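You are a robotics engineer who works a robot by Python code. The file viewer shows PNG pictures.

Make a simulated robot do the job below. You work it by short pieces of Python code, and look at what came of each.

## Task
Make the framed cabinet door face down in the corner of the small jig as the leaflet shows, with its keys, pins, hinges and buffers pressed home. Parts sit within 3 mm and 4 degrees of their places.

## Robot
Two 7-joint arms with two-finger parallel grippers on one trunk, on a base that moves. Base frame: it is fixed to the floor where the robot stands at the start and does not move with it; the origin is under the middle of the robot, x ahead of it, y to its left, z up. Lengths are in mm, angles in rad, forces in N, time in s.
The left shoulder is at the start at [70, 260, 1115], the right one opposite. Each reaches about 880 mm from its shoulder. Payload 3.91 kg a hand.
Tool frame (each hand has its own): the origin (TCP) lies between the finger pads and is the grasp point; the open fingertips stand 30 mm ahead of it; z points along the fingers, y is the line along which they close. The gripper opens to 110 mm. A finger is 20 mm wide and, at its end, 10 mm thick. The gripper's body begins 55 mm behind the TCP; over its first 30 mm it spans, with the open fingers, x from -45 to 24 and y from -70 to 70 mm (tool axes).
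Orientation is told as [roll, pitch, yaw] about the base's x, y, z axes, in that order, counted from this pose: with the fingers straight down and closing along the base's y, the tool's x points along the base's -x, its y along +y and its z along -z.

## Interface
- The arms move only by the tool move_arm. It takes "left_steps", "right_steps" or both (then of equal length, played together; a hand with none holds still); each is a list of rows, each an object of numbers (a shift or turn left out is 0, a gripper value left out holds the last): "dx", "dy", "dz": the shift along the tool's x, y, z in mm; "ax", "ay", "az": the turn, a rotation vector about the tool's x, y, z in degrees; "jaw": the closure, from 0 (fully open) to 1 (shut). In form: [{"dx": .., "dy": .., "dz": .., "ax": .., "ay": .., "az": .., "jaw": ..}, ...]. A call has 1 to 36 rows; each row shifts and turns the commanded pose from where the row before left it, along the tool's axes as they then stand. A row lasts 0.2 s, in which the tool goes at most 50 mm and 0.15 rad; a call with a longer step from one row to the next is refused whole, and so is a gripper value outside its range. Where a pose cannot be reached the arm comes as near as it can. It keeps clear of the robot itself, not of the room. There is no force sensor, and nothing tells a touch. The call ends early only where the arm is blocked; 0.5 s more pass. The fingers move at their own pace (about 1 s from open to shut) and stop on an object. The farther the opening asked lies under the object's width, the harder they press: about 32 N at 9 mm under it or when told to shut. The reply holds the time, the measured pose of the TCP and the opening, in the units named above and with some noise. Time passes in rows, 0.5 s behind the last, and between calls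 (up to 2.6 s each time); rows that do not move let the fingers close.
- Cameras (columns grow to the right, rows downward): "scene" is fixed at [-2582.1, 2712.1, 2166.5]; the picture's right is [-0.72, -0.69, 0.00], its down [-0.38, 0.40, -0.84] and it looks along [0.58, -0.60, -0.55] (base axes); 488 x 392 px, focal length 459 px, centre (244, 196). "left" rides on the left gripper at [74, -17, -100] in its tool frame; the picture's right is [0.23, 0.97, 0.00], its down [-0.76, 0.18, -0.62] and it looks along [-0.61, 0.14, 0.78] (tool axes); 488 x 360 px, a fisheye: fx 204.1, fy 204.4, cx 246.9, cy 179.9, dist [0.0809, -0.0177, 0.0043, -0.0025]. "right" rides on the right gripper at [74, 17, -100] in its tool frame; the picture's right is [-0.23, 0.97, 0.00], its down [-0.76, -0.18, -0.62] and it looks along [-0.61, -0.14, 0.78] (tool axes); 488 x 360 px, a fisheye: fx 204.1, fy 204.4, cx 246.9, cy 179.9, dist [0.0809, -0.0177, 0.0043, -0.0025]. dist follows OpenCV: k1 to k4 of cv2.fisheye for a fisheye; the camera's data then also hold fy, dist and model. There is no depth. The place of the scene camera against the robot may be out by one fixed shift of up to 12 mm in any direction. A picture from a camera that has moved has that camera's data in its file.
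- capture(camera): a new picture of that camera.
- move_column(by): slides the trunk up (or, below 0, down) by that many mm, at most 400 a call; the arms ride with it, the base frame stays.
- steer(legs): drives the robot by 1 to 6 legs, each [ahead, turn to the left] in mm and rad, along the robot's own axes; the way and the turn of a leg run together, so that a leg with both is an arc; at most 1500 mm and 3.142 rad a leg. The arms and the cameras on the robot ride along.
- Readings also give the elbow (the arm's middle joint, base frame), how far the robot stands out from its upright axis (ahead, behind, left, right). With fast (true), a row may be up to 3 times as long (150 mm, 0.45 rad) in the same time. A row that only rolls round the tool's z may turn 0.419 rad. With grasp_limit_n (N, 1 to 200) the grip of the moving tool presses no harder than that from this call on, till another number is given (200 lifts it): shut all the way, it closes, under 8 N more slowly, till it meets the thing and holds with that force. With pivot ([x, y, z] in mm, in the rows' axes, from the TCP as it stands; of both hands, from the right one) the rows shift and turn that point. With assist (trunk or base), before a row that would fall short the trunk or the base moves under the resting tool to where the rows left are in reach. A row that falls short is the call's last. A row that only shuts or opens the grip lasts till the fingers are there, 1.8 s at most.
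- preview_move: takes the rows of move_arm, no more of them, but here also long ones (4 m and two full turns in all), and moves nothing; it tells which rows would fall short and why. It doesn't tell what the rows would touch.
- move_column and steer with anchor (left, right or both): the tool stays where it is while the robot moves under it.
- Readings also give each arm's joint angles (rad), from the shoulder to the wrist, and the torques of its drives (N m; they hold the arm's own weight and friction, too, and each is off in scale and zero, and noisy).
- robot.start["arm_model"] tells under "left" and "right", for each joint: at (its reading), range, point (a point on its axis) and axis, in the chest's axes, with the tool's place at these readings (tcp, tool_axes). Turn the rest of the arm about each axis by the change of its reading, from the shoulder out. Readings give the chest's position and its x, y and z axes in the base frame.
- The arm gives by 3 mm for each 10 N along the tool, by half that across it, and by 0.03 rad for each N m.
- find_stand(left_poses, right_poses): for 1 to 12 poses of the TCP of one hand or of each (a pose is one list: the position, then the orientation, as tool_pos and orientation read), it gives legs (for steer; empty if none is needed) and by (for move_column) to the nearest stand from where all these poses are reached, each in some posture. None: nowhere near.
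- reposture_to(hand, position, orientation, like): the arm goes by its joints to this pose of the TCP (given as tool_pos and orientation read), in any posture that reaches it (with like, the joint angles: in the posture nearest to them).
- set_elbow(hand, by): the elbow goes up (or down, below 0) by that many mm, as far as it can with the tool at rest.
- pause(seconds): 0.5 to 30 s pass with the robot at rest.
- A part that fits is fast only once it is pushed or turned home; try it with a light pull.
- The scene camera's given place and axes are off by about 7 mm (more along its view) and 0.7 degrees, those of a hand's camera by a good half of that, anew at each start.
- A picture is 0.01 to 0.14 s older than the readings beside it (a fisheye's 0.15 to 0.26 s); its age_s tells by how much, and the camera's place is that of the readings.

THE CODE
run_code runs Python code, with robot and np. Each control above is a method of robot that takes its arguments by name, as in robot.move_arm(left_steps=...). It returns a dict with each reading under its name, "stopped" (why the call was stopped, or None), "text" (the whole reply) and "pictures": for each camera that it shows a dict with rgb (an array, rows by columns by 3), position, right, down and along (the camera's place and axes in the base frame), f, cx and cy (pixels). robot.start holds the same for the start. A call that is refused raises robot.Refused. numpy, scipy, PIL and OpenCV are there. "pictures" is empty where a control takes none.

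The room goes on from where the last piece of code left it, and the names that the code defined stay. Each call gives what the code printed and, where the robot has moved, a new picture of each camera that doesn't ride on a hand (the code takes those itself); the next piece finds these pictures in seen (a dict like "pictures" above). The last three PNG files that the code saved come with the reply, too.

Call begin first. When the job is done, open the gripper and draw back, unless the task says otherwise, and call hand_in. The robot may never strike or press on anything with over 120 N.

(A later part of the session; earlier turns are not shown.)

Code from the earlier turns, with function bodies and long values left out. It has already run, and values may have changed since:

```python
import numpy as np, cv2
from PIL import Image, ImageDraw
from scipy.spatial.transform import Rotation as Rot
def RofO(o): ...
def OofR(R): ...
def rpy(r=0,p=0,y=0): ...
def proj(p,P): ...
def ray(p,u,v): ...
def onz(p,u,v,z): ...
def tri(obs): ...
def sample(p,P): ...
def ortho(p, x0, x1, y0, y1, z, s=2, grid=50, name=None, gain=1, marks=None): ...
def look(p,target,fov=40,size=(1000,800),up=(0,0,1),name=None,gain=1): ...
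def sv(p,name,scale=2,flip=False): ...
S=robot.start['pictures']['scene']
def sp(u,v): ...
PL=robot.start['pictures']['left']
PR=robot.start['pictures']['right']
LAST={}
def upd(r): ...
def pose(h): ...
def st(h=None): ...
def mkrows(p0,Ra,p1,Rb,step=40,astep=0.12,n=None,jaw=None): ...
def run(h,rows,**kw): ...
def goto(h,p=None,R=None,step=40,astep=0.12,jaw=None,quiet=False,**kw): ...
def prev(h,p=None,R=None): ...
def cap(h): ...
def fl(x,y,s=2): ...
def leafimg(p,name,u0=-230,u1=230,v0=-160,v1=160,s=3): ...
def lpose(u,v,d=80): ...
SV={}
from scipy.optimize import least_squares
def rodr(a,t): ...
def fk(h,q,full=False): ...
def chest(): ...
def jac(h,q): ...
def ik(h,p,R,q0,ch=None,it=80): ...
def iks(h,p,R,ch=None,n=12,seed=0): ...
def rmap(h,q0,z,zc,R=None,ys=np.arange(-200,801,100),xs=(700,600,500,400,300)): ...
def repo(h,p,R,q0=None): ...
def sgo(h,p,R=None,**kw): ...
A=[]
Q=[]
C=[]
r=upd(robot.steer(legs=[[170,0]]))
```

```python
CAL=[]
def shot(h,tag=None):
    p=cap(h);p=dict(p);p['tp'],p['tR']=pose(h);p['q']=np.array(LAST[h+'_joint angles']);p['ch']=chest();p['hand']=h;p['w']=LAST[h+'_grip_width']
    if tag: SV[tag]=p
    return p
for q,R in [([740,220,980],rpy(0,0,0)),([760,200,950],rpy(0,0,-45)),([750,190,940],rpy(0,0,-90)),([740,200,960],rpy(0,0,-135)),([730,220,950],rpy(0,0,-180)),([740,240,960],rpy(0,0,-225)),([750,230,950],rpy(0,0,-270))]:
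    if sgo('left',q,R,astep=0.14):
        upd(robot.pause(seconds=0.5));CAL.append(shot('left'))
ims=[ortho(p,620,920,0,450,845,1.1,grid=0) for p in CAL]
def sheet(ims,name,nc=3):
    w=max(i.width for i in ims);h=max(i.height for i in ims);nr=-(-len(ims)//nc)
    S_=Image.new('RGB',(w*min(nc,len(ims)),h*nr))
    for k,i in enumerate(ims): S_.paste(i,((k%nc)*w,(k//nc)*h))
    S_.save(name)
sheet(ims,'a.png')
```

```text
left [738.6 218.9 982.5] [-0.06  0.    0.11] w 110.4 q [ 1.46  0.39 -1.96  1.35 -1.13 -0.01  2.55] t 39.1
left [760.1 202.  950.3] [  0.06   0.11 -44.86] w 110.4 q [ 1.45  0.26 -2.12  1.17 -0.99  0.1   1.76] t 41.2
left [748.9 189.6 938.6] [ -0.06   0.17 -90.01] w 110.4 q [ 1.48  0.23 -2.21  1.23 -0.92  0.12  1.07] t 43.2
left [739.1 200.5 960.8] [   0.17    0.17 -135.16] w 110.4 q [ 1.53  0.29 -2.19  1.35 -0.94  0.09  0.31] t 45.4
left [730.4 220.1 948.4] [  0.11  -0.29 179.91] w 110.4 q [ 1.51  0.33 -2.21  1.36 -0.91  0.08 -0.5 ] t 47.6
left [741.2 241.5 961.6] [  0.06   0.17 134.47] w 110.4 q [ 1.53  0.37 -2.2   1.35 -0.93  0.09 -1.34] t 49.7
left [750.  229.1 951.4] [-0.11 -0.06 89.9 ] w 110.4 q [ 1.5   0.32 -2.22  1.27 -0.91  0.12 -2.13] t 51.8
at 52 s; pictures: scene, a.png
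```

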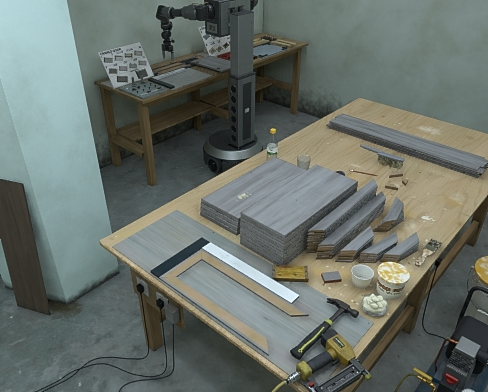

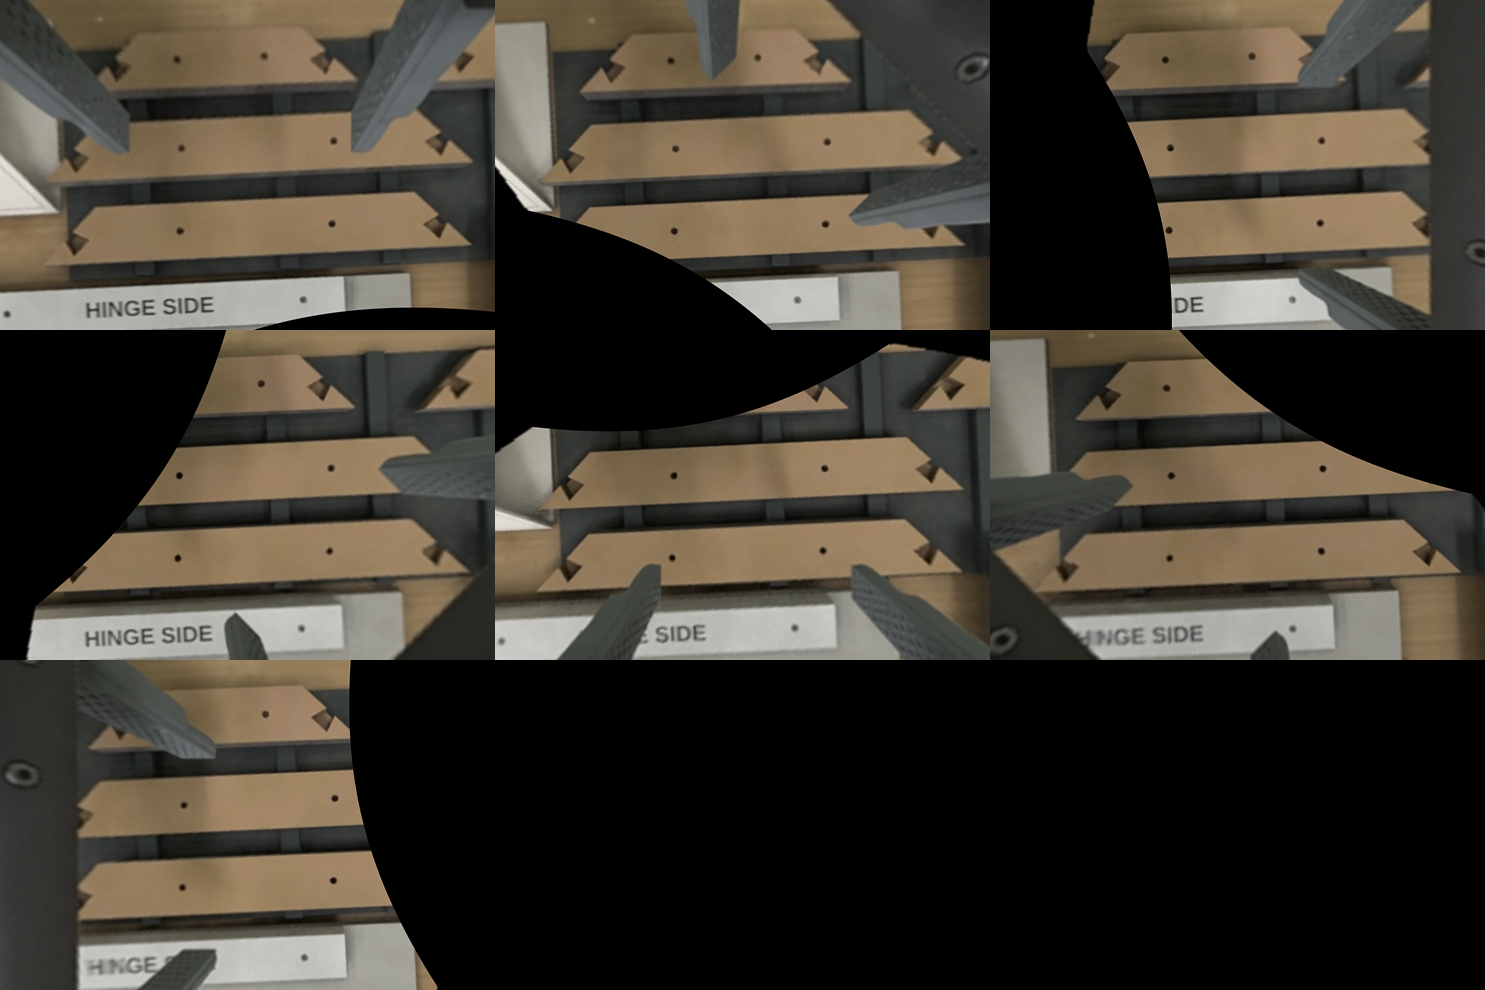

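```python
def tilt(yaw,rx=0,ry=0): # world tilt about base x, y after yaw
    return Rot.from_rotvec(np.radians([rx,ry,0])).as_matrix()@rpy(0,0,yaw)
for q,R in [([770,230,930],tilt(90,-25,-10)),([780,200,930],tilt(135,0,-30)),([790,220,920],tilt(180,0,-35)),([740,230,1010],tilt(180,-20,0)),([760,200,930],tilt(-120,-25,-15)),([770,190,1020],tilt(-90,15,-15)),([760,190,920],tilt(-60,15,-25)),([740,220,930],tilt(-10,-20,-25)),([740,220,910],tilt(0,0,8))]:
    if sgo('left',q,R,astep=0.14):
        upd(robot.pause(seconds=0.5));CAL.append(shot('left'))
src4='''
def blob(p,X,rad=9,s=4,dark=True,rin=4.5):
    # sub-pixel centre of a dark round spot near X on the plane z=X[2]
    X=np.array(X,float);c=X[:2].copy()
    for it in range(3):
        R_=rad if it==0 else rin+2.5
        g=np.arange(-R_,R_+1e-6,1/s);A,B=np.meshgrid(g,g,indexing='ij')
        P=np.stack([c[0]+A,c[1]+B,np.full_like(A,X[2])],-1);uv=proj(p,P)
        if uv[...,0].min()<2 or uv[...,0].max()>485 or uv[...,1].min()<2 or uv[...,1].max()>357: return None
        a=sample(p,P).astype(float).mean(2)
        if not dark: a=255-a
        rr=np.hypot(A,B)
        if it==0:
            d=cv2.GaussianBlur(a,(0,0),1.5*s)-cv2.GaussianBlur(a,(0,0),4*s);d[rr>R_-2]=0
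            i=np.unravel_index(np.argmin(d),d.shape);c+=[A[i],B[i]];continue
        ring=(rr>rin+0.7)&(rr<R_);bg=np.median(a[ring]);sd=a[ring].std();mn=a[rr<rin].min()
        if bg-mn<12 or sd>0.2*(bg-mn): return None
        w=np.clip((bg-a)/(bg-mn)-0.25,0,0.5)*(rr<rin+0.7)
        c+=[(w*A).sum()/w.sum(),(w*B).sum()/w.sum()]
    return np.r_[c,X[2]]
'''
open('h4.py','w').write(src4); exec(src4)
F0=np.array([[710,288,845],[716,149,845],[785,287,845],[791,148,845],[866,291,845],[869,211,845],[647,176,850],[635,446,850],[876,-23,845],[879,-102,845]],float)
OBS=[]
for i,p in enumerate(CAL):
    row=[]
    for j,X in enumerate(F0):
        b=blob(p,X)
        if b is not None: OBS.append((i,j,proj(p,b)));row.append((j,(b-X)[:2].round(1).tolist()))
    print(i,row)
```

```text
left [769.3 231.6 928.1] [-10.6   24.92  87.61] w 110.4 q [ 1.35  0.56 -2.1   1.28 -0.47  0.18 -2.34] t 53.6
left [781.2 197.7 931.7] [-22.46  20.45 130.92] w 110.4 q [ 1.26  0.45 -1.91  1.47 -0.73 -0.66 -1.49] t 56.1
left [787.9 221.9 917.3] [   0.11   34.84 -179.79] w 110.4 q [ 1.09  0.55 -1.69  1.46 -0.59 -0.77 -1.02] t 58.3
left [ 741.   230.3 1009.4] [ 20.11   0.34 179.85] w 110.4 q [ 1.26  0.62 -1.48  1.37 -1.2   0.03 -0.87] t 60.4
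left [758.5 199.8 931.7] [  25.5   -13.58 -123.01] w 110.4 q [ 0.96  0.6  -1.28  1.34 -0.9  -0.22 -0.07] t 62.9
left [ 771.7  188.7 1019.5] [ 15.36  14.5  -87.89] w 110.4 q [ 1.41  0.26 -1.73  1.35 -1.46 -0.46  1.12] t 65.7
left [759.5 191.4 921.5] [ 29.51   0.34 -60.05] w 110.4 q [ 1.24  0.26 -1.88  1.34 -1.15 -0.73  1.61] t 68.2
left [740.2 218.8 929.5] [-16.56 -27.44  -5.96] w 110.4 q [ 1.    0.72 -1.52  1.58 -0.62 -0.41  1.92] t 71.0
left [739.7 219.5 910.2] [-0.4   7.91  0.  ] w 110.4 q [ 1.2   0.26 -1.63  0.84 -1.33 -0.08  2.15] t 73.1
0 [(0, [-0.1, -1.8]), (1, [0.5, -0.9]), (2, [0.1, -2.0]), (3, [0.8, -1.4]), (4, [-0.3, -1.9]), (5, [-0.2, -1.2]), (6, [0.8, -1.1]), (7, [-0.0, -7.6]), (8, [-1.1, 0.3]), (9, [-0.6, 0.8])]
1 [(0, [-0.2, -1.0]), (1, [0.1, 0.5]), (2, [-0.5, -1.3]), (3, [-0.1, -0.1]), (4, [-1.4, -1.0]), (5, [-1.6, 0.2]), (6, [1.4, 0.6])]
2 [(1, [1.1, 0.8]), (2, [0.4, -1.1]), (3, [1.0, 0.4]), (4, [-0.5, -0.5]), (5, [-0.3, 0.9]), (6, [2.7, 1.1])]
3 [(0, [2.4, 0.3]), (1, [2.9, 1.3]), (2, [2.6, -0.1]), (3, [3.3, 1.0]), (5, [2.1, 1.5]), (6, [4.5, 1.8]), (8, [2.0, 2.6]), (9, [2.7, 2.4])]
4 [(0, [2.8, 0.8]), (1, [3.3, 2.8]), (2, [2.5, 0.2]), (3, [2.9, 2.3]), (6, [5.9, 2.9]), (7, [6.1, -7.1]), (8, [0.6, 4.5])]
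5 [(0, [2.5, -1.4]), (1, [2.9, -0.3]), (2, [2.4, -1.9]), (3, [2.8, -0.6]), (4, [1.0, -1.7]), (6, [4.8, -0.6])]
6 [(0, [3.2, -3.9]), (1, [3.4, -2.1]), (2, [2.9, -4.3]), (3, [3.1, -2.5]), (5, [1.6, -2.4]), (6, [5.3, -3.2])]
7 [(1, [3.5, -0.9]), (2, [3.4, -1.9]), (3, [3.7, -1.2]), (4, [2.8, -1.8]), (5, [2.5, -1.1]), (6, [4.8, -1.1])]
8 [(2, [4.0, -2.6]), (3, [4.4, -2.2]), (5, [3.5, -1.6])]
9 [(2, [3.8, -1.5]), (3, [4.5, -0.4]), (4, [2.8, -1.1]), (5, [3.2, -0.0]), (7, [5.5, -7.7]), (8, [2.9, 1.0]), (9, [3.9, 1.0])]
10 [(0, [2.5, -0.8]), (1, [3.3, -0.1]), (2, [2.8, -1.2]), (3, [3.5, -0.6]), (6, [4.9, 0.5]), (7, [3.8, -5.8]), (8, [2.1, 1.4]), (9, [2.9, 1.4])]
11 [(0, [2.0, 0.4]), (1, [1.9, 2.8]), (3, [1.6, 2.1]), (5, [0.1, 1.8])]
12 [(0, [1.1, -0.8]), (2, [1.2, -1.1]), (3, [1.9, -0.4]), (4, [0.8, -0.5]), (5, [0.9, 0.4]), (6, [2.5, -0.0])]
13 [(1, [-0.5, 1.5]), (2, [0.8, -0.4]), (3, [1.3, 0.4]), (4, [-0.0, -0.0]), (5, [0.2, 0.9]), (6, [2.1, 0.9])]
14 [(0, [-0.9, -2.1]), (1, [-0.2, -0.9]), (2, [-1.2, -2.4]), (3, [-0.5, -1.4]), (5, [-2.2, -1.2]), (8, [-2.8, 1.1]), (9, [-1.7, 2.1])]
15 [(0, [-1.1, -2.1]), (1, [-0.6, -0.6]), (2, [-1.0, -2.5]), (3, [-0.7, -1.2]), (6, [0.6, -0.6]), (7, [0.2, -9.6]), (8, [-3.3, 1.7]), (9, [-2.9, 2.4])]
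at 74 s; pictures: scene
```

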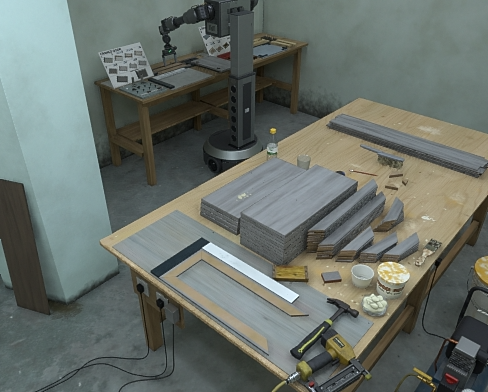

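```python
def camR(p): return np.stack([p['right'],p['down'],p['along']],1)
M=np.array([p['tR'].T@(p['position']-p['tp']) for p in CAL]);print(M.mean(0),M.std(0))
Rm=Rot.from_matrix([p['tR'].T@camR(p) for p in CAL]);Rn=Rm.mean();print(Rn.as_matrix().round(4).tolist(),np.degrees((Rn.inv()*Rm).as_rotvec().std(0)))
MN={'left':(np.array([74,-17,-100.]),Rn.as_matrix())}
def fkw(p):
    c,Rc=p['ch'];a,R=fk(p['hand'],p['q']);return c+Rc@a,Rc@R
D=np.array([np.r_[fkw(p)[0]-p['tp'],np.degrees(Rot.from_matrix(fkw(p)[1]@p['tR'].T).as_rotvec())] for p in CAL]);print(D)
def toolfrom(p,src):
    if src=='tool': return p['tp'],p['tR']
    if src=='fk': return fkw(p)
    if src=='cam':
        t,Rn_=MN[p['hand']];R=camR(p)@Rn_.T;R=Rot.from_matrix(R).as_matrix();return p['position']-R@t,R
    L=[toolfrom(p,s) for s in src]
    return np.mean([l[0] for l in L],0),Rot.from_matrix([l[1] for l in L]).mean().as_matrix()
def withcam(p,tp,tR,mount):
    q=dict(p);Rc=tR@mount[1];q['position']=tp+tR@mount[0];q['right'],q['down'],q['along']=Rc.T;return q
def BA(CAL,OBS,F0,src,sp_=0.5,sa=0.1,spx=0.15,h='left',intr=False):
    n=len(CAL);m=len(F0);T=[toolfrom(p,src) for p in CAL]
    by=[[(j,uv) for i2,j,uv in OBS if i2==i] for i in range(n)]
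    def res(x):
        mt=(MN[h][0]+x[:3],MN[h][1]@Rot.from_rotvec(np.radians(x[3:6])).as_matrix());F=x[9:9+3*m].reshape(m,3);E=x[9+3*m:].reshape(n,6);r=[]
        for i,p in enumerate(CAL):
            if not by[i]: continue
            q=withcam(p,T[i][0]+E[i,:3],Rot.from_rotvec(np.radians(E[i,3:])).as_matrix()@T[i][1],mt)
            q['f']=p['f']+x[6];q['fy']=p['fy']+x[6];q['cx']=p['cx']+x[7];q['cy']=p['cy']+x[8]
            r.append(((proj(q,F[[j for j,_ in by[i]]])-np.array([uv for _,uv in by[i]]))/spx).ravel())
        return np.concatenate(r+[(E/np.r_[[sp_]*3,[sa]*3]).ravel(),x[:3]/4,x[3:6]/0.5,x[6:9]/(2 if intr else 1e-3),(F-F0).ravel()/30])
    s=least_squares(res,np.r_[np.zeros(9),F0.ravel(),np.zeros(6*n)],loss='soft_l1',f_scale=2)
    x=s.x;E=x[9+3*m:].reshape(n,6);sd=np.sqrt(np.diag(np.linalg.inv(s.jac.T@s.jac)))
    print(src,'cost',round(s.cost,1),'mount',x[:9],'+-',sd[:9],'E',E.std(0),'px',(s.fun[:2*len(OBS)]*spx).std().round(3))
    return (MN[h][0]+x[:3],MN[h][1]@Rot.from_rotvec(np.radians(x[3:6])).as_matrix()),x[9:9+3*m].reshape(m,3),E
for src_ in ['tool','fk','cam',('tool','cam'),('tool','cam','fk')]:
    mt,F,E=BA(CAL,OBS,F0,src_)
print(F);print(E)
_=BA(CAL,OBS,F0,('tool','cam','fk'),intr=True)
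```

```text
[  73.98  -17.04 -100.08] [1.35 1.7  0.74]
[[0.2274, -0.7617, -0.6067], [0.9738, 0.1777, 0.1418], [-0.0002, -0.6231, 0.7822]] [0.06 0.07 0.08]
[[-1.17  0.94  0.89  0.02 -0.04 -0.03]
 [-0.91 -0.49  0.34 -0.09 -0.04  0.  ]
 [ 0.78 -1.11  1.73  0.03 -0.13 -0.01]
 [-0.51 -1.36  0.36 -0.04  0.04 -0.1 ]
 [ 0.08  0.54  1.01 -0.05 -0.07  0.  ]
 [ 0.04 -1.1   0.7  -0.01 -0.07 -0.09]
 [ 0.24  1.01 -0.78 -0.    0.02  0.14]
 [ 0.73 -1.01 -0.12 -0.07  0.    0.02]
 [-1.15  0.48  0.29  0.02  0.02 -0.02]
 [ 0.68 -0.57  2.19 -0.01 -0.06 -0.01]
 [-0.34 -1.41  1.75  0.15  0.03  0.04]
 [ 0.25 -1.2   0.04 -0.09  0.1   0.04]
 [-0.04 -0.72  0.75 -0.03  0.   -0.03]
 [ 1.02  0.14 -0.14  0.11 -0.02  0.08]
 [ 0.01 -0.52  1.02 -0.05 -0.02 -0.07]
 [ 0.65 -1.31  1.5   0.03 -0.03 -0.01]]
tool cost 86.7 mount [-1.01  0.8  -1.04  0.02 -0.13  0.02  0.   -0.   -0.  ] +- [0.34 0.25 0.61 0.05 0.08 0.1  0.   0.   0.  ] E [0.45 0.61 0.56 0.05 0.04 0.04] px 0.141
fk cost 83.1 mount [-0.72  0.87 -2.06  0.02 -0.18  0.1   0.   -0.   -0.  ] +- [0.34 0.25 0.62 0.05 0.08 0.1  0.   0.   0.  ] E [0.54 0.55 0.38 0.06 0.04 0.05] px 0.14
cam cost 81.7 mount [-0.39  0.96 -2.22  0.01 -0.14  0.09  0.   -0.   -0.  ] +- [0.33 0.24 0.6  0.05 0.08 0.1  0.   0.   0.  ] E [0.38 0.52 0.47 0.05 0.04 0.05] px 0.143
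('tool', 'cam') cost 73.4 mount [-0.7   0.92 -1.62  0.02 -0.14  0.06  0.   -0.   -0.  ] +- [0.32 0.24 0.59 0.05 0.08 0.1  0.   0.   0.  ] E [0.29 0.42 0.38 0.05 0.03 0.04] px 0.141
('tool', 'cam', 'fk') cost 69.5 mount [-0.72  0.89 -1.77  0.02 -0.15  0.07  0.   -0.   -0.  ] +- [0.32 0.24 0.58 0.05 0.08 0.1  0.   0.   0.  ] E [0.27 0.39 0.29 0.05 0.03 0.04] px 0.14
[[ 709.91  287.53  844.  ]
 [ 716.1   147.9   843.81]
 [ 785.92  285.96  844.07]
 [ 792.18  146.28  843.96]
 [ 866.9   290.11  844.23]
 [ 870.06  210.25  843.98]
 [ 646.89  174.9   846.9 ]
 [ 634.34  443.73  846.54]
 [ 876.16  -25.3   843.67]
 [ 879.72 -104.9   843.71]]
[[ 0.1   0.57 -0.08  0.03 -0.    0.03]
 [-0.13 -0.1   0.02 -0.01  0.02  0.01]
 [-0.44  0.36  0.1   0.    0.01 -0.  ]
 [ 0.07  0.08 -0.29  0.05 -0.02  0.01]
 [ 0.11 -0.54  0.8  -0.02  0.04  0.02]
 [-0.15 -0.19  0.34  0.   -0.03 -0.02]
 [ 0.1   0.08 -0.2   0.02 -0.01  0.01]
 [-0.2  -0.46  0.16 -0.09 -0.02 -0.01]
 [-0.06  0.66 -0.25  0.02 -0.    0.03]
 [-0.13 -0.    0.1   0.02 -0.02 -0.06]
 [-0.11  0.12  0.25 -0.04  0.02  0.01]
 [ 0.71  0.1  -0.09 -0.02 -0.01  0.05]
 [-0.26  0.34  0.1   0.04  0.03 -0.04]
 [-0.15 -0.83 -0.23 -0.09  0.07 -0.08]
 [ 0.28 -0.29 -0.37  0.01 -0.08 -0.  ]
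 [ 0.38  0.03 -0.2   0.11  0.02  0.03]]
('tool', 'cam', 'fk') cost 67.4 mount [-0.27  0.57 -2.1   0.05 -0.28  0.04  0.48 -0.67 -0.26] +- [0.42 0.31 0.66 0.11 0.15 0.1  0.35 0.64 0.53] E [0.27 0.39 0.29 0.05 0.03 0.03] px 0.139
at 74 s; pictures: none, as the robot has not moved
```

```python
mt,F,E=BA(CAL,OBS,F0,('tool','cam','fk'))
MT={'left':mt};FB=F.copy()
def fix(p):
    tp,tR=toolfrom(p,('tool','cam','fk'));q=withcam(p,tp,tR,MT[p['hand']]);q['TP']=tp;q['TR']=tR;return q
CF=[]
for i,p in enumerate(CAL):
    tp,tR=toolfrom(p,('tool','cam','fk'));CF.append(withcam(p,tp+E[i,:3],Rot.from_rotvec(np.radians(E[i,3:])).as_matrix()@tR,mt))
def snap(h='left',tag=None,wait=0.5):
    if wait: upd(robot.pause(seconds=wait))
    q=fix(shot(h))
    if tag: SV[tag]=q
    return q
ortho(CF[15],660,840,0,420,844,3.3,grid=20,name='a.png');
J=[]
for q,R in [([600,450,930],rpy(0,0,0)),([580,440,930],rpy(0,0,-90)),([560,420,940],rpy(0,0,-180))]:
    if sgo('left',q,R,astep=0.14): J.append(snap())
sheet([ortho(p,480,700,360,580,847,3,grid=20) for p in J],'b.png',2)
```

```text
('tool', 'cam', 'fk') cost 69.5 mount [-0.72  0.89 -1.77  0.02 -0.15  0.07  0.   -0.   -0.  ] +- [0.32 0.24 0.58 0.05 0.08 0.1  0.   0.   0.  ] E [0.27 0.39 0.29 0.05 0.03 0.04] px 0.14
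left [598.9 452.8 931.7] [ 0.23 -0.06 -0.17] w 110.4 q [ 1.11  1.05 -1.63  1.66 -1.13 -0.26  2.12] t 75.5
left [583.4 437.2 931.9] [  0.    -0.06 -89.95] w 110.4 q [ 1.19  1.06 -1.78  1.75 -1.06 -0.27  0.64] t 78.8
left [558.1 420.3 938.6] [   0.06    0.23 -180.02] w 110.4 q [ 1.28  1.07 -1.93  1.88 -1.01 -0.31 -0.83] t 82.2
at 83 s; pictures: scene, a.png, b.png
```

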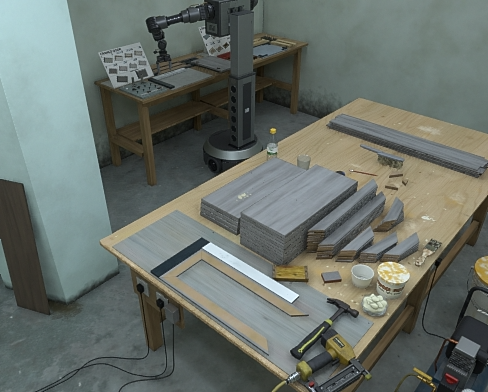

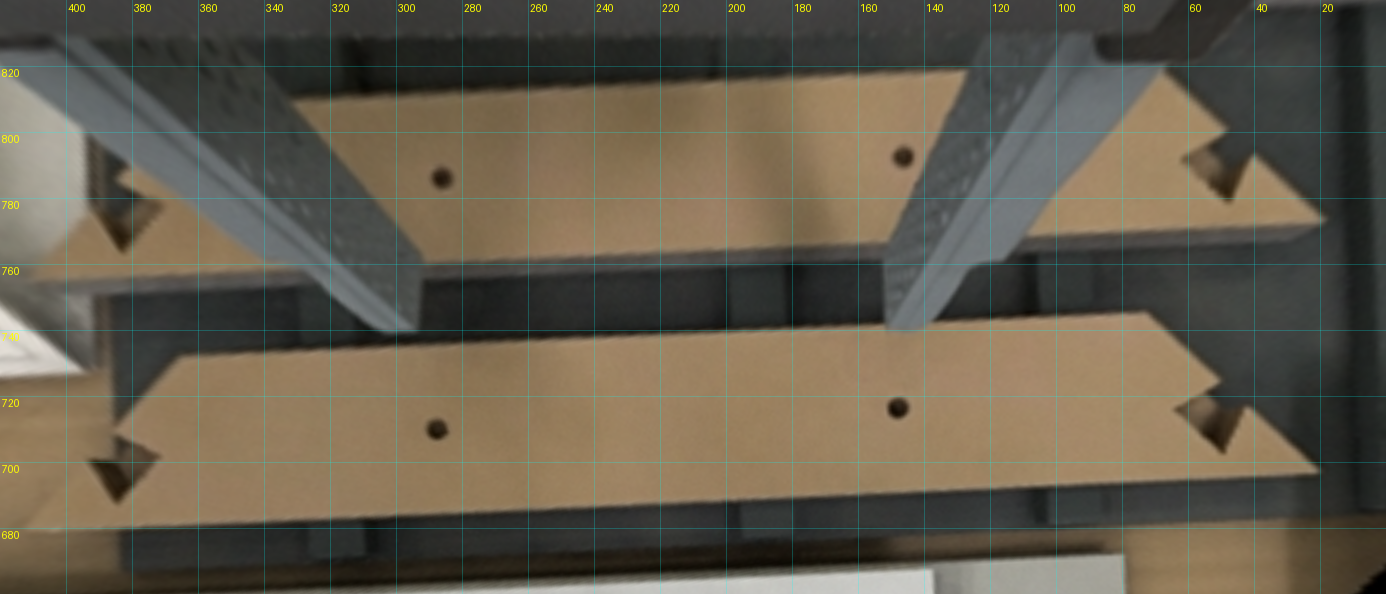

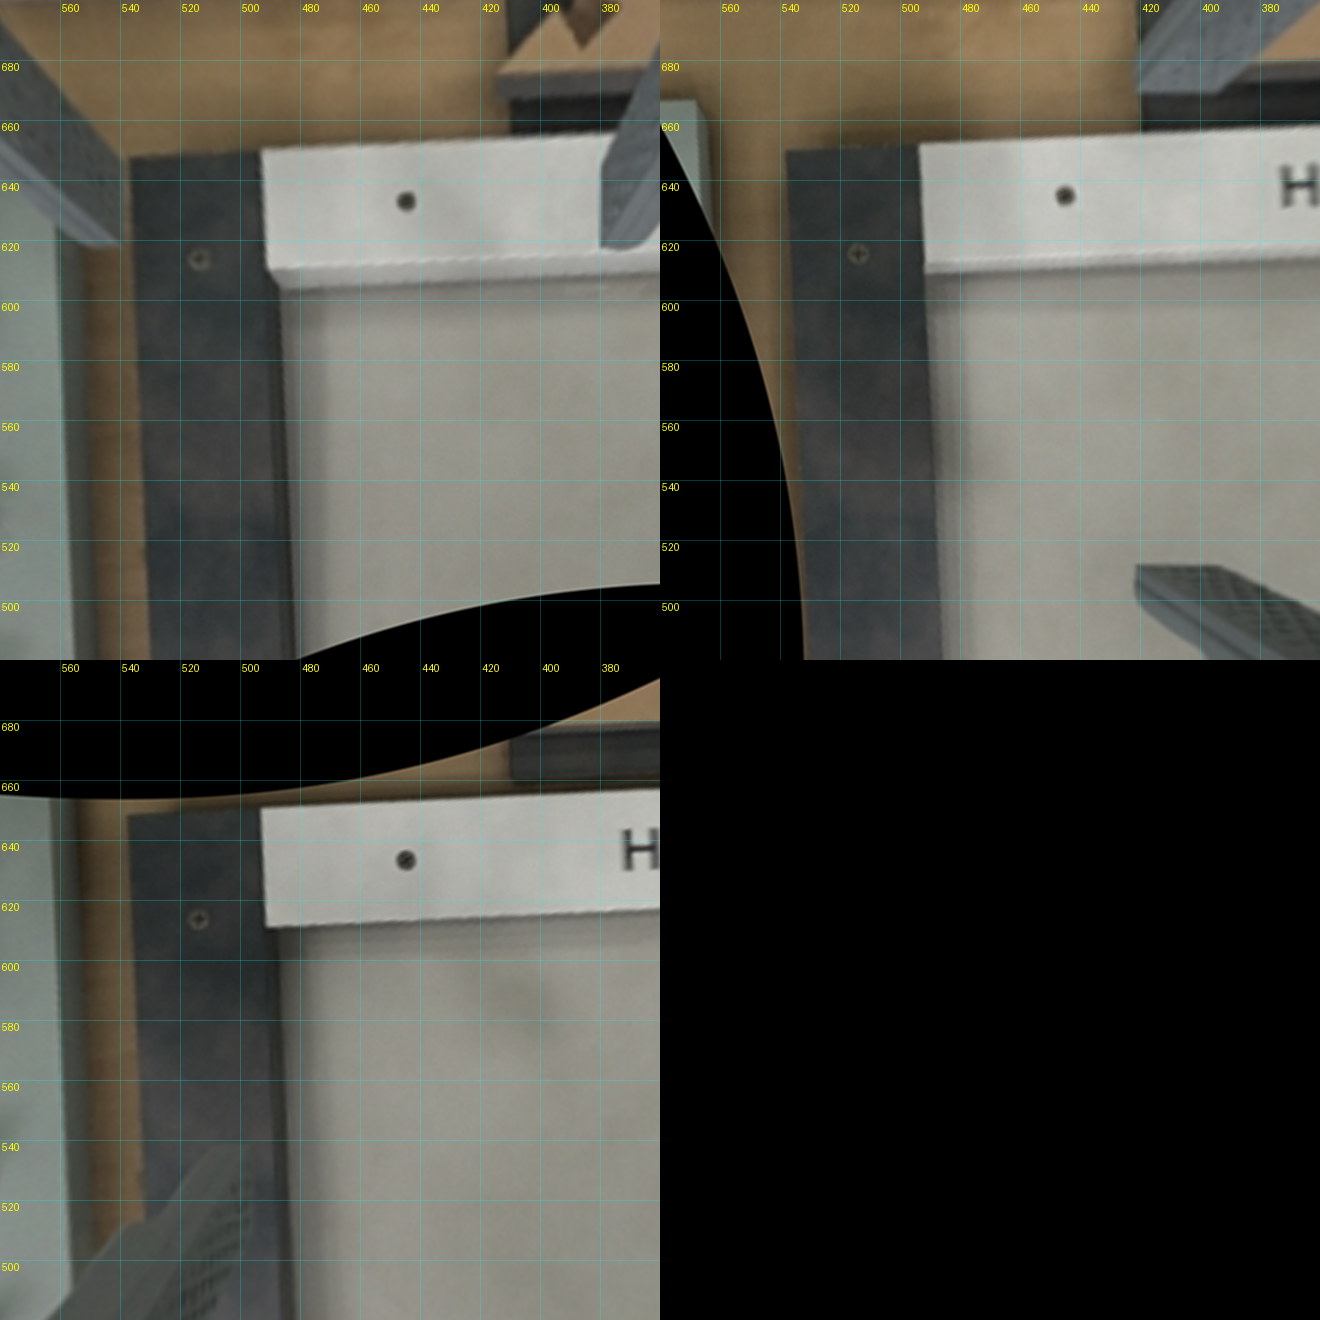

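```python
def crop(p,X,half=50,s=8,pts=None,name=None,gain=1):
    u,v=proj(p,X);u=int(round(u));v=int(round(v))
    im=Image.fromarray(np.clip(p['rgb']*float(gain),0,255).astype(np.uint8)).crop((u-half,v-half,u+half,v+half)).resize((2*half*s,2*half*s),Image.BICUBIC)
    d=ImageDraw.Draw(im)
    if pts is not None:
        for P in pts:
            a,b=(proj(p,P)-[u-half,v-half]+0.5)*s;d.ellipse([a-2,b-2,a+2,b+2],fill=(255,0,0))
    im=im.rotate(180)
    if name: im.save(name)
    return im
p=J[0]
def T2W(p,t): return p['TP']+np.array(t,float)@p['TR'].T
ims=[]
for sg in (1,-1):
    pts=[T2W(p,[x,sg*55.2,z]) for x in(-10,10) for z in (30,20,10,0,-10,-20)]+[T2W(p,[10,sg*65.2,30])]
    ims.append(crop(p,T2W(p,[0,sg*55,10]),45,8,pts,gain=1.5))
sheet(ims,'a.png',2)
def vplane(p,A,B,z0,z1,s=8,name=None,gain=1,step=5):
    A=np.array(A,float);B=np.array(B,float);L=np.linalg.norm(B-A);t=(np.arange(int(L*s))+.5)/s;zs=z1-(np.arange(int((z1-z0)*s))+.5)/s
    T,Z=np.meshgrid(t,zs);P=np.stack([A[0]+(B-A)[0]/L*T,A[1]+(B-A)[1]/L*T,Z],-1)
    im=Image.fromarray(np.clip(sample(p,P)*float(gain),0,255).astype(np.uint8));d=ImageDraw.Draw(im,'RGBA')
    for z in np.arange(np.ceil(z0/step)*step,z1,step):
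        r=(z1-z)*s;d.line([(0,r),(im.width,r)],fill=(0,255,255,50));d.text((2,r+1),str(int(z)),fill=(255,255,0))
    if name: im.save(name)
    return im
ims=[vplane(fix(CAL[13]) if 0 else CF[14],[757.5,350],[765.3,175],810,855,7,gain=1.6),
     vplane(J[0],[610.5,510],[617.5,350],810,855,7),
     vplane(CF[9],[652.7,460],[660,300],810,855,7)]
sheet(ims,'b.png',1)
```

```text
at 83 s; pictures: a.png, b.png
```

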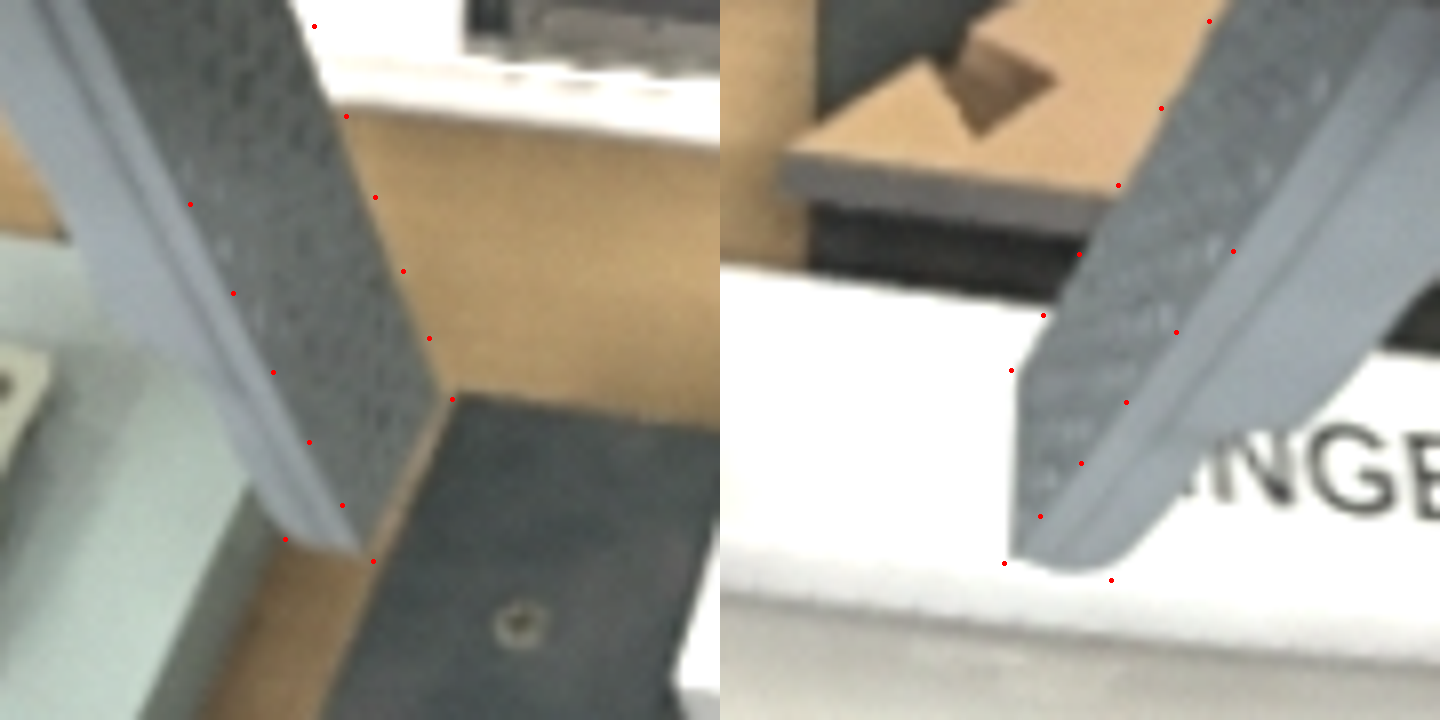

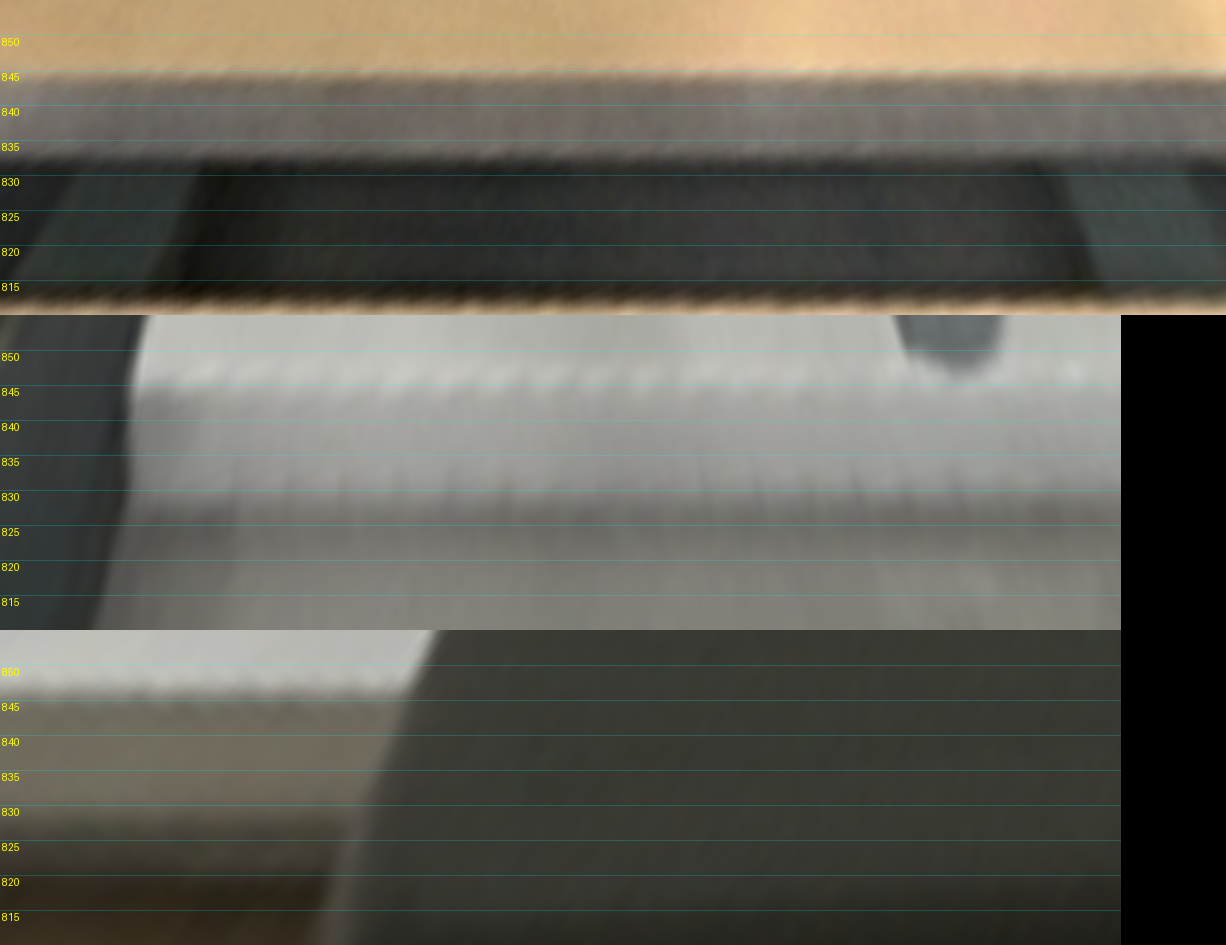

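```python
T=[]
for q,R in [([540,600,960],rpy(0,0,-150)),([520,660,960],rpy(0,0,-90)),([470,720,930],rpy(0,0,-90)),([440,690,920],rpy(0,0,0)),([540,720,950],rpy(0,-10,0))]:
    if sgo('left',q,R,astep=0.14): T.append(snap())
ortho(T[3],350,600,540,840,850,4,grid=20,name='a.png');
ortho(T[4],450,700,540,840,845,4,grid=20,name='b.png');
sv(T[2],'c.png',2.5,True)
```

```text
left [540.5 600.7 959.9] [   0.     -0.23 -149.89] w 110.4 q [ 1.27  1.34 -1.85  1.55 -0.99 -0.06 -0.84] t 84.8
left [520.  661.  958.2] [  0.17   0.   -89.95] w 110.4 q [ 1.29  1.4  -1.89  1.42 -0.97  0.04  0.04] t 87.8
left [470.1 719.1 930.1] [  0.17  -0.11 -90.07] w 110.4 q [ 1.16  1.43 -1.94  1.24 -0.81  0.17 -0.11] t 89.3
left [437.3 689.9 920.4] [ 0.34 -0.23  0.23] w 110.4 q [ 0.96  1.5  -1.78  1.43 -0.75  0.06  1.53] t 92.6
left [542.  720.2 947.1] [-0.52 -9.68  0.17] w 110.4 q [ 1.15  1.4  -1.82  1.19 -0.75  0.19  1.46] t 94.2
at 95 s; pictures: scene, a.png, b.png, c.png
```

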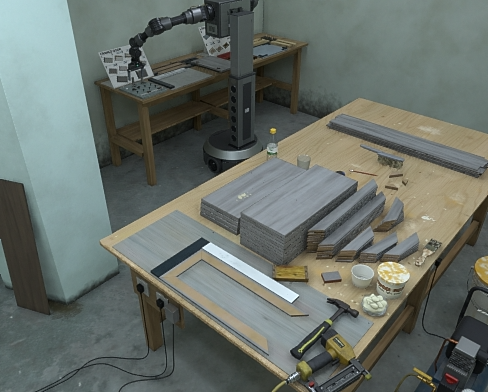

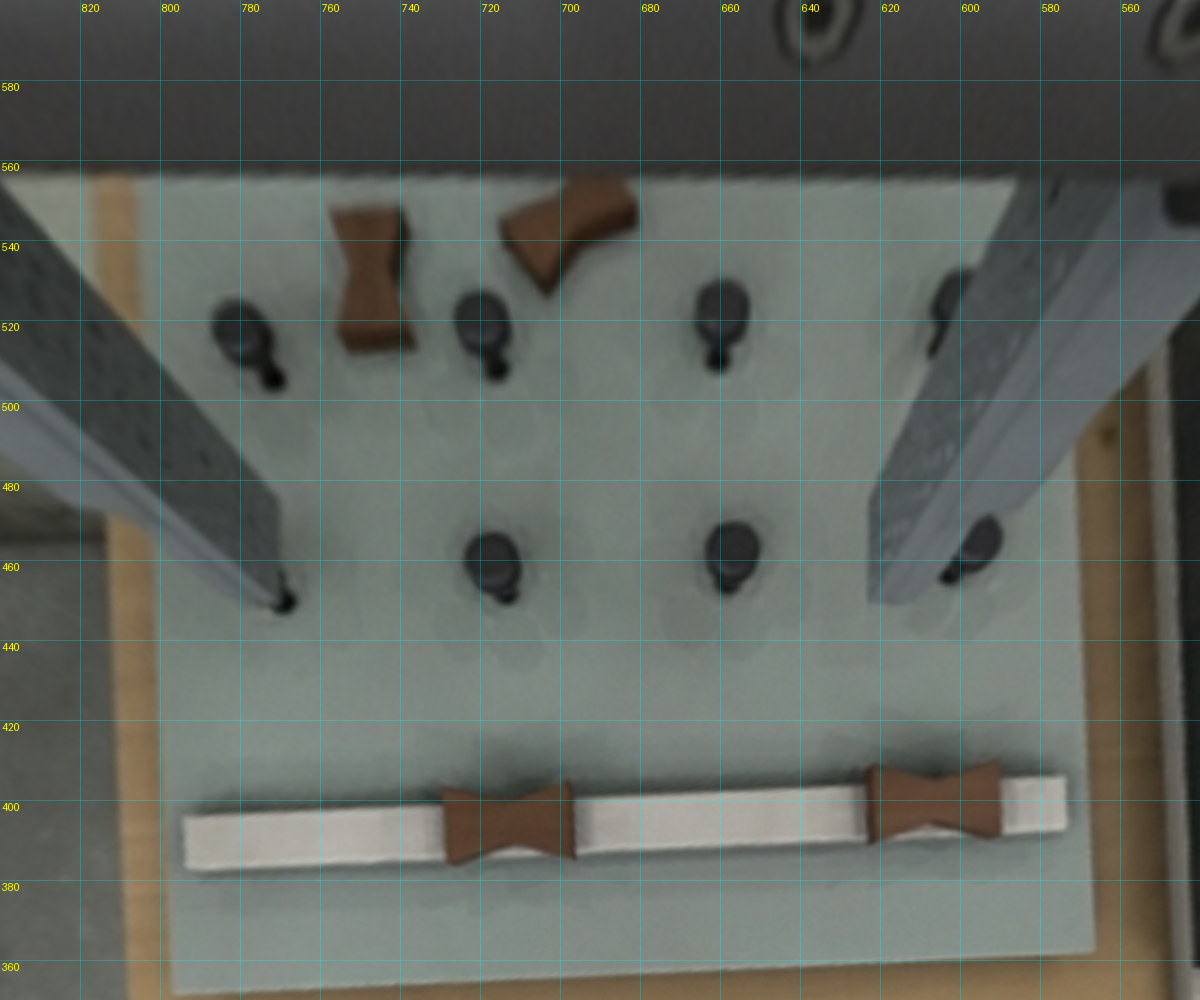

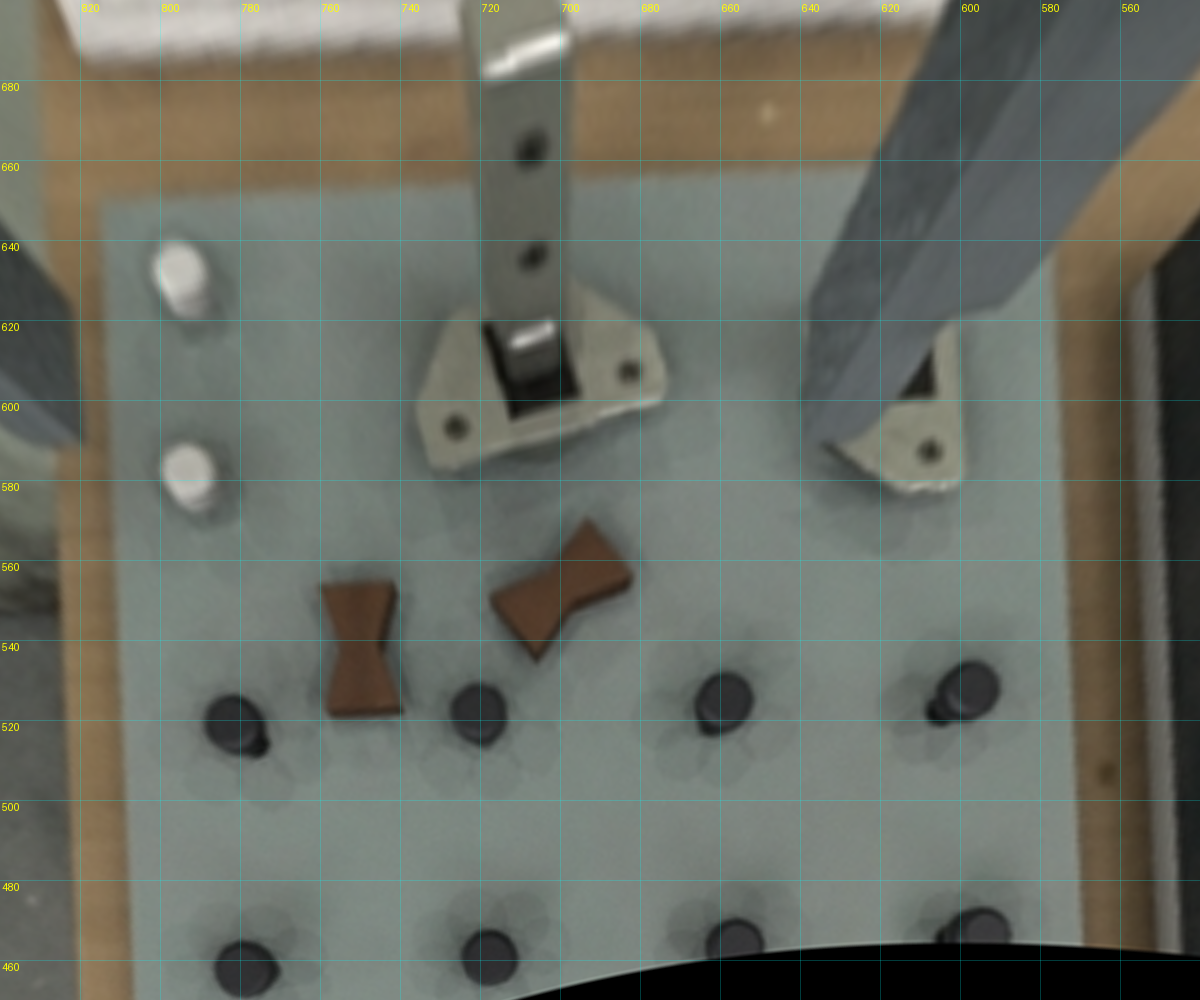

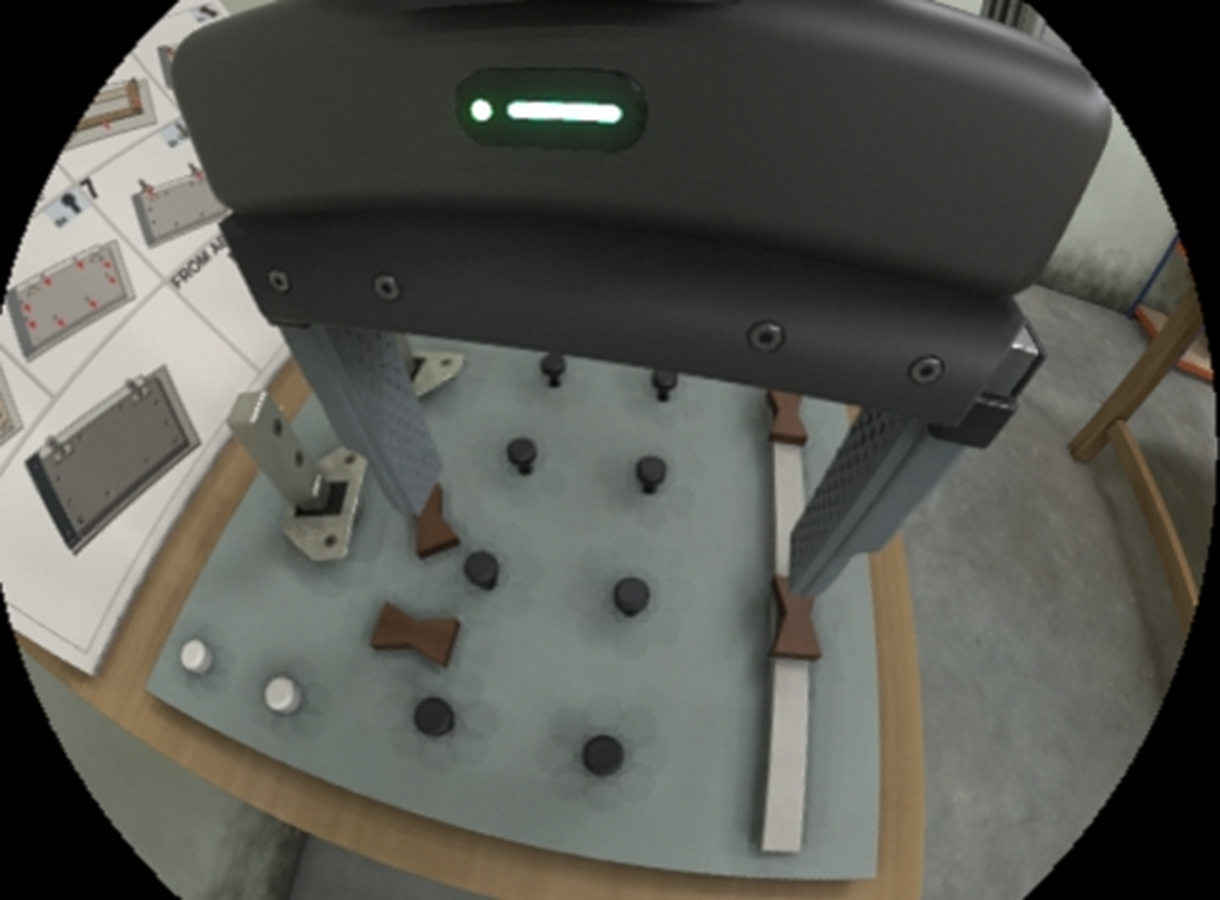

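```python
src5='''
def edge(p,A,B,z,w=3.5,n=15,pol=0,ch=None,minc=6):
    # edge points near segment AB on plane z; normal = left of AB; returns offsets along the normal, points
    A=np.array(A[:2],float);B=np.array(B[:2],float);t=(B-A)/np.linalg.norm(B-A);nn=np.array([-t[1],t[0]])
    s=np.arange(-w-2,w+2.01,0.1);out=[]
    for k in np.linspace(0,1,n):
        c=A+(B-A)*k;al=np.linspace(-1.5,1.5,7)
        XY=c+s[:,None,None]*nn+al[None,:,None]*t
        P=np.concatenate([XY,np.full(XY.shape[:2]+(1,),z)],-1);uv=proj(p,P)
        if uv[...,0].min()<2 or uv[...,0].max()>485 or uv[...,1].min()<2 or uv[...,1].max()>357: continue
        a=cv2.remap(p['rgb'].astype(np.float32),uv[...,0].astype(np.float32),uv[...,1].astype(np.float32),cv2.INTER_CUBIC).mean(1)
        a=a.mean(1) if ch is None else a@np.array(ch,float)
        g=np.gradient(cv2.GaussianBlur(a.astype(float)[:,None],(1,0),sigmaX=0,sigmaY=4)[:,0],0.1)
        g=np.abs(g) if pol==0 else g*pol
        g[np.abs(s)>w]=0;i=np.argmax(g)
        if g[i]<minc or abs(s[i])>w-0.15: continue
        ww=np.clip(g-0.6*g[i],0,None)*(np.abs(s-s[i])<1.5);o=(ww*s).sum()/ww.sum()
        out.append(np.r_[o,c+o*nn])
    return np.array(out)
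def eoff(p,A,B,z,**kw):
    o=edge(p,A,B,z,**kw)
    if len(o)<3: return np.nan
    return float(np.median(o[:,0]))
class Fr:
    def __init__(s,o,ang): s.o=np.array(o[:2],float);s.a=ang;c,n=np.cos(np.radians(ang)),np.sin(np.radians(ang));s.M=np.array([[c,-n],[n,c]])
    def __call__(s,a,b,z=None):
        q=s.o+s.M@[a,b];return q if z is None else np.r_[q,z]
    def inv(s,P): return (np.array(P)[...,:2]-s.o)@s.M
def ang(A,B): d=np.array(B[:2])-np.array(A[:2]);return np.degrees(np.arctan2(d[1],d[0]))
def orthoF(p,Fm,a0,a1,b0,b1,z,s=4,grid=10,name=None,gain=1,polys=(),lab=2):
    As=a1-(np.arange(int((a1-a0)*s))+.5)/s;Bs=b1-(np.arange(int((b1-b0)*s))+.5)/s
    A,B=np.meshgrid(As,Bs,indexing='ij');XY=Fm.o+np.stack([A,B],-1)@Fm.M.T
    im=Image.fromarray(np.clip(sample(p,np.concatenate([XY,np.full(A.shape+(1,),z)],-1))*float(gain),0,255).astype(np.uint8));d=ImageDraw.Draw(im,'RGBA')
    if grid:
        for x in np.arange(np.ceil(a0/grid)*grid,a1,grid):
            r=(a1-x)*s;d.line([(0,r),(im.width,r)],fill=(0,255,255,45))
            if round(x/grid)%lab==0:d.text((2,r+1),str(int(x)),fill=(255,255,0))
        for y in np.arange(np.ceil(b0/grid)*grid,b1,grid):
            c=(b1-y)*s;d.line([(c,0),(c,im.height)],fill=(0,255,255,45))
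            if round(y/grid)%lab==0:d.text((c+2,2),str(int(y)),fill=(255,255,0))
    for pl in polys:
        d.line([((b1-q[1])*s,(a1-q[0])*s) for q in list(pl)+[pl[0]]],fill=(255,0,0,170))
    if name: im.save(name)
    return im
'''
open('h5.py','w').write(src5); exec(src5)
BF=[Fr((FB[i]+FB[i+1])/2,ang(FB[i+1],FB[i])-90) for i in (0,2,4,8)]
for k,B in enumerate(BF):
    L=120 if k<2 else 55
    print(k,B.o,round(B.a,2))
    print('  far ',np.array([25+eoff(p,B(25,L),B(25,-L),844,pol=-1) for p in CF]))
    print('  near',np.array([-25-eoff(p,B(-25,-L),B(-25,L),844,pol=-1) for p in CF]))
for k,H in ((0,172),(1,172),(2,102),(3,102)):
    B=BF[k]
    for sg in (1,-1):
        v=[]
        for p in CF:
            e=edge(p,B(3,sg*(H-3)),B(21,sg*(H-21)),844,w=5,n=7,pol=-sg*-1 if 0 else 0)
            if len(e)>=5:
                q=B.inv(e[:,1:]);v.append(np.median(sg*q[:,1]+q[:,0]))
        print(k,sg,np.array(v))
```

```text
0 [713.01 217.72] 2.54
  far  [25.8  25.88 25.88 25.73 25.68 25.7  26.25 26.07 25.67   nan 25.62 25.72 25.88 26.02 25.77 25.73]
  near [-25.9  -25.38 -25.49 -25.58 -25.63 -25.48 -25.48 -25.43 -25.53    nan -25.5  -25.54 -25.39 -25.73 -25.26 -25.59]
1 [789.05 216.12] 2.57
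  far  [25.94 25.85 25.84 25.8  25.71 25.75 25.97 25.84 25.83 25.83 25.7  25.74 25.87 26.11 25.96 25.75]
  near [-25.4  -25.36 -26.29 -25.61 -25.6  -25.55 -25.46 -25.5  -25.54 -25.45 -25.64 -25.55 -26.27 -25.17 -25.5  -25.43]
2 [868.48 250.18] 2.26
  far  [  nan 25.54 25.65 25.54   nan 25.52 25.6  25.59 25.7  25.59   nan 25.62 25.6    nan   nan   nan]
  near [-25.45 -25.51 -25.32 -25.39    nan -25.6  -25.32 -25.32 -25.31 -25.34 -25.91 -25.33 -25.29 -25.46 -25.81    nan]
3 [877.94 -65.1 ] 2.56
  far  [  nan   nan   nan 25.22   nan   nan   nan   nan   nan 25.38 25.84   nan   nan   nan 24.99   nan]
  near [-25.58    nan    nan -27.53 -26.53    nan    nan    nan    nan -26.91 -26.07 -26.53    nan    nan -26.06 -25.95]
0 1 [172.2  171.87 172.58 172.76 171.95 172.24 172.37]
0 -1 [172.67 172.35 172.19 172.65 172.38 172.33 172.65 172.57 171.76 172.31 172.26 172.32]
1 1 [172.61 171.84 172.56 172.81 172.25 171.91 172.5 ]
1 -1 [172.65 172.35 172.25 172.36 172.53 172.61 172.44 171.71 172.1  172.57 172.42]
2 1 [ 99.65 100.67 100.63 100.6  100.69 100.93]
2 -1 [100.21 100.02 100.14 100.43 100.1  100.3  100.5  100.43 100.22 100.05]
3 1 [101.05 100.53 100.81 100.63 100.75]
3 -1 []
at 95 s; pictures: none, as the robot has not moved
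```

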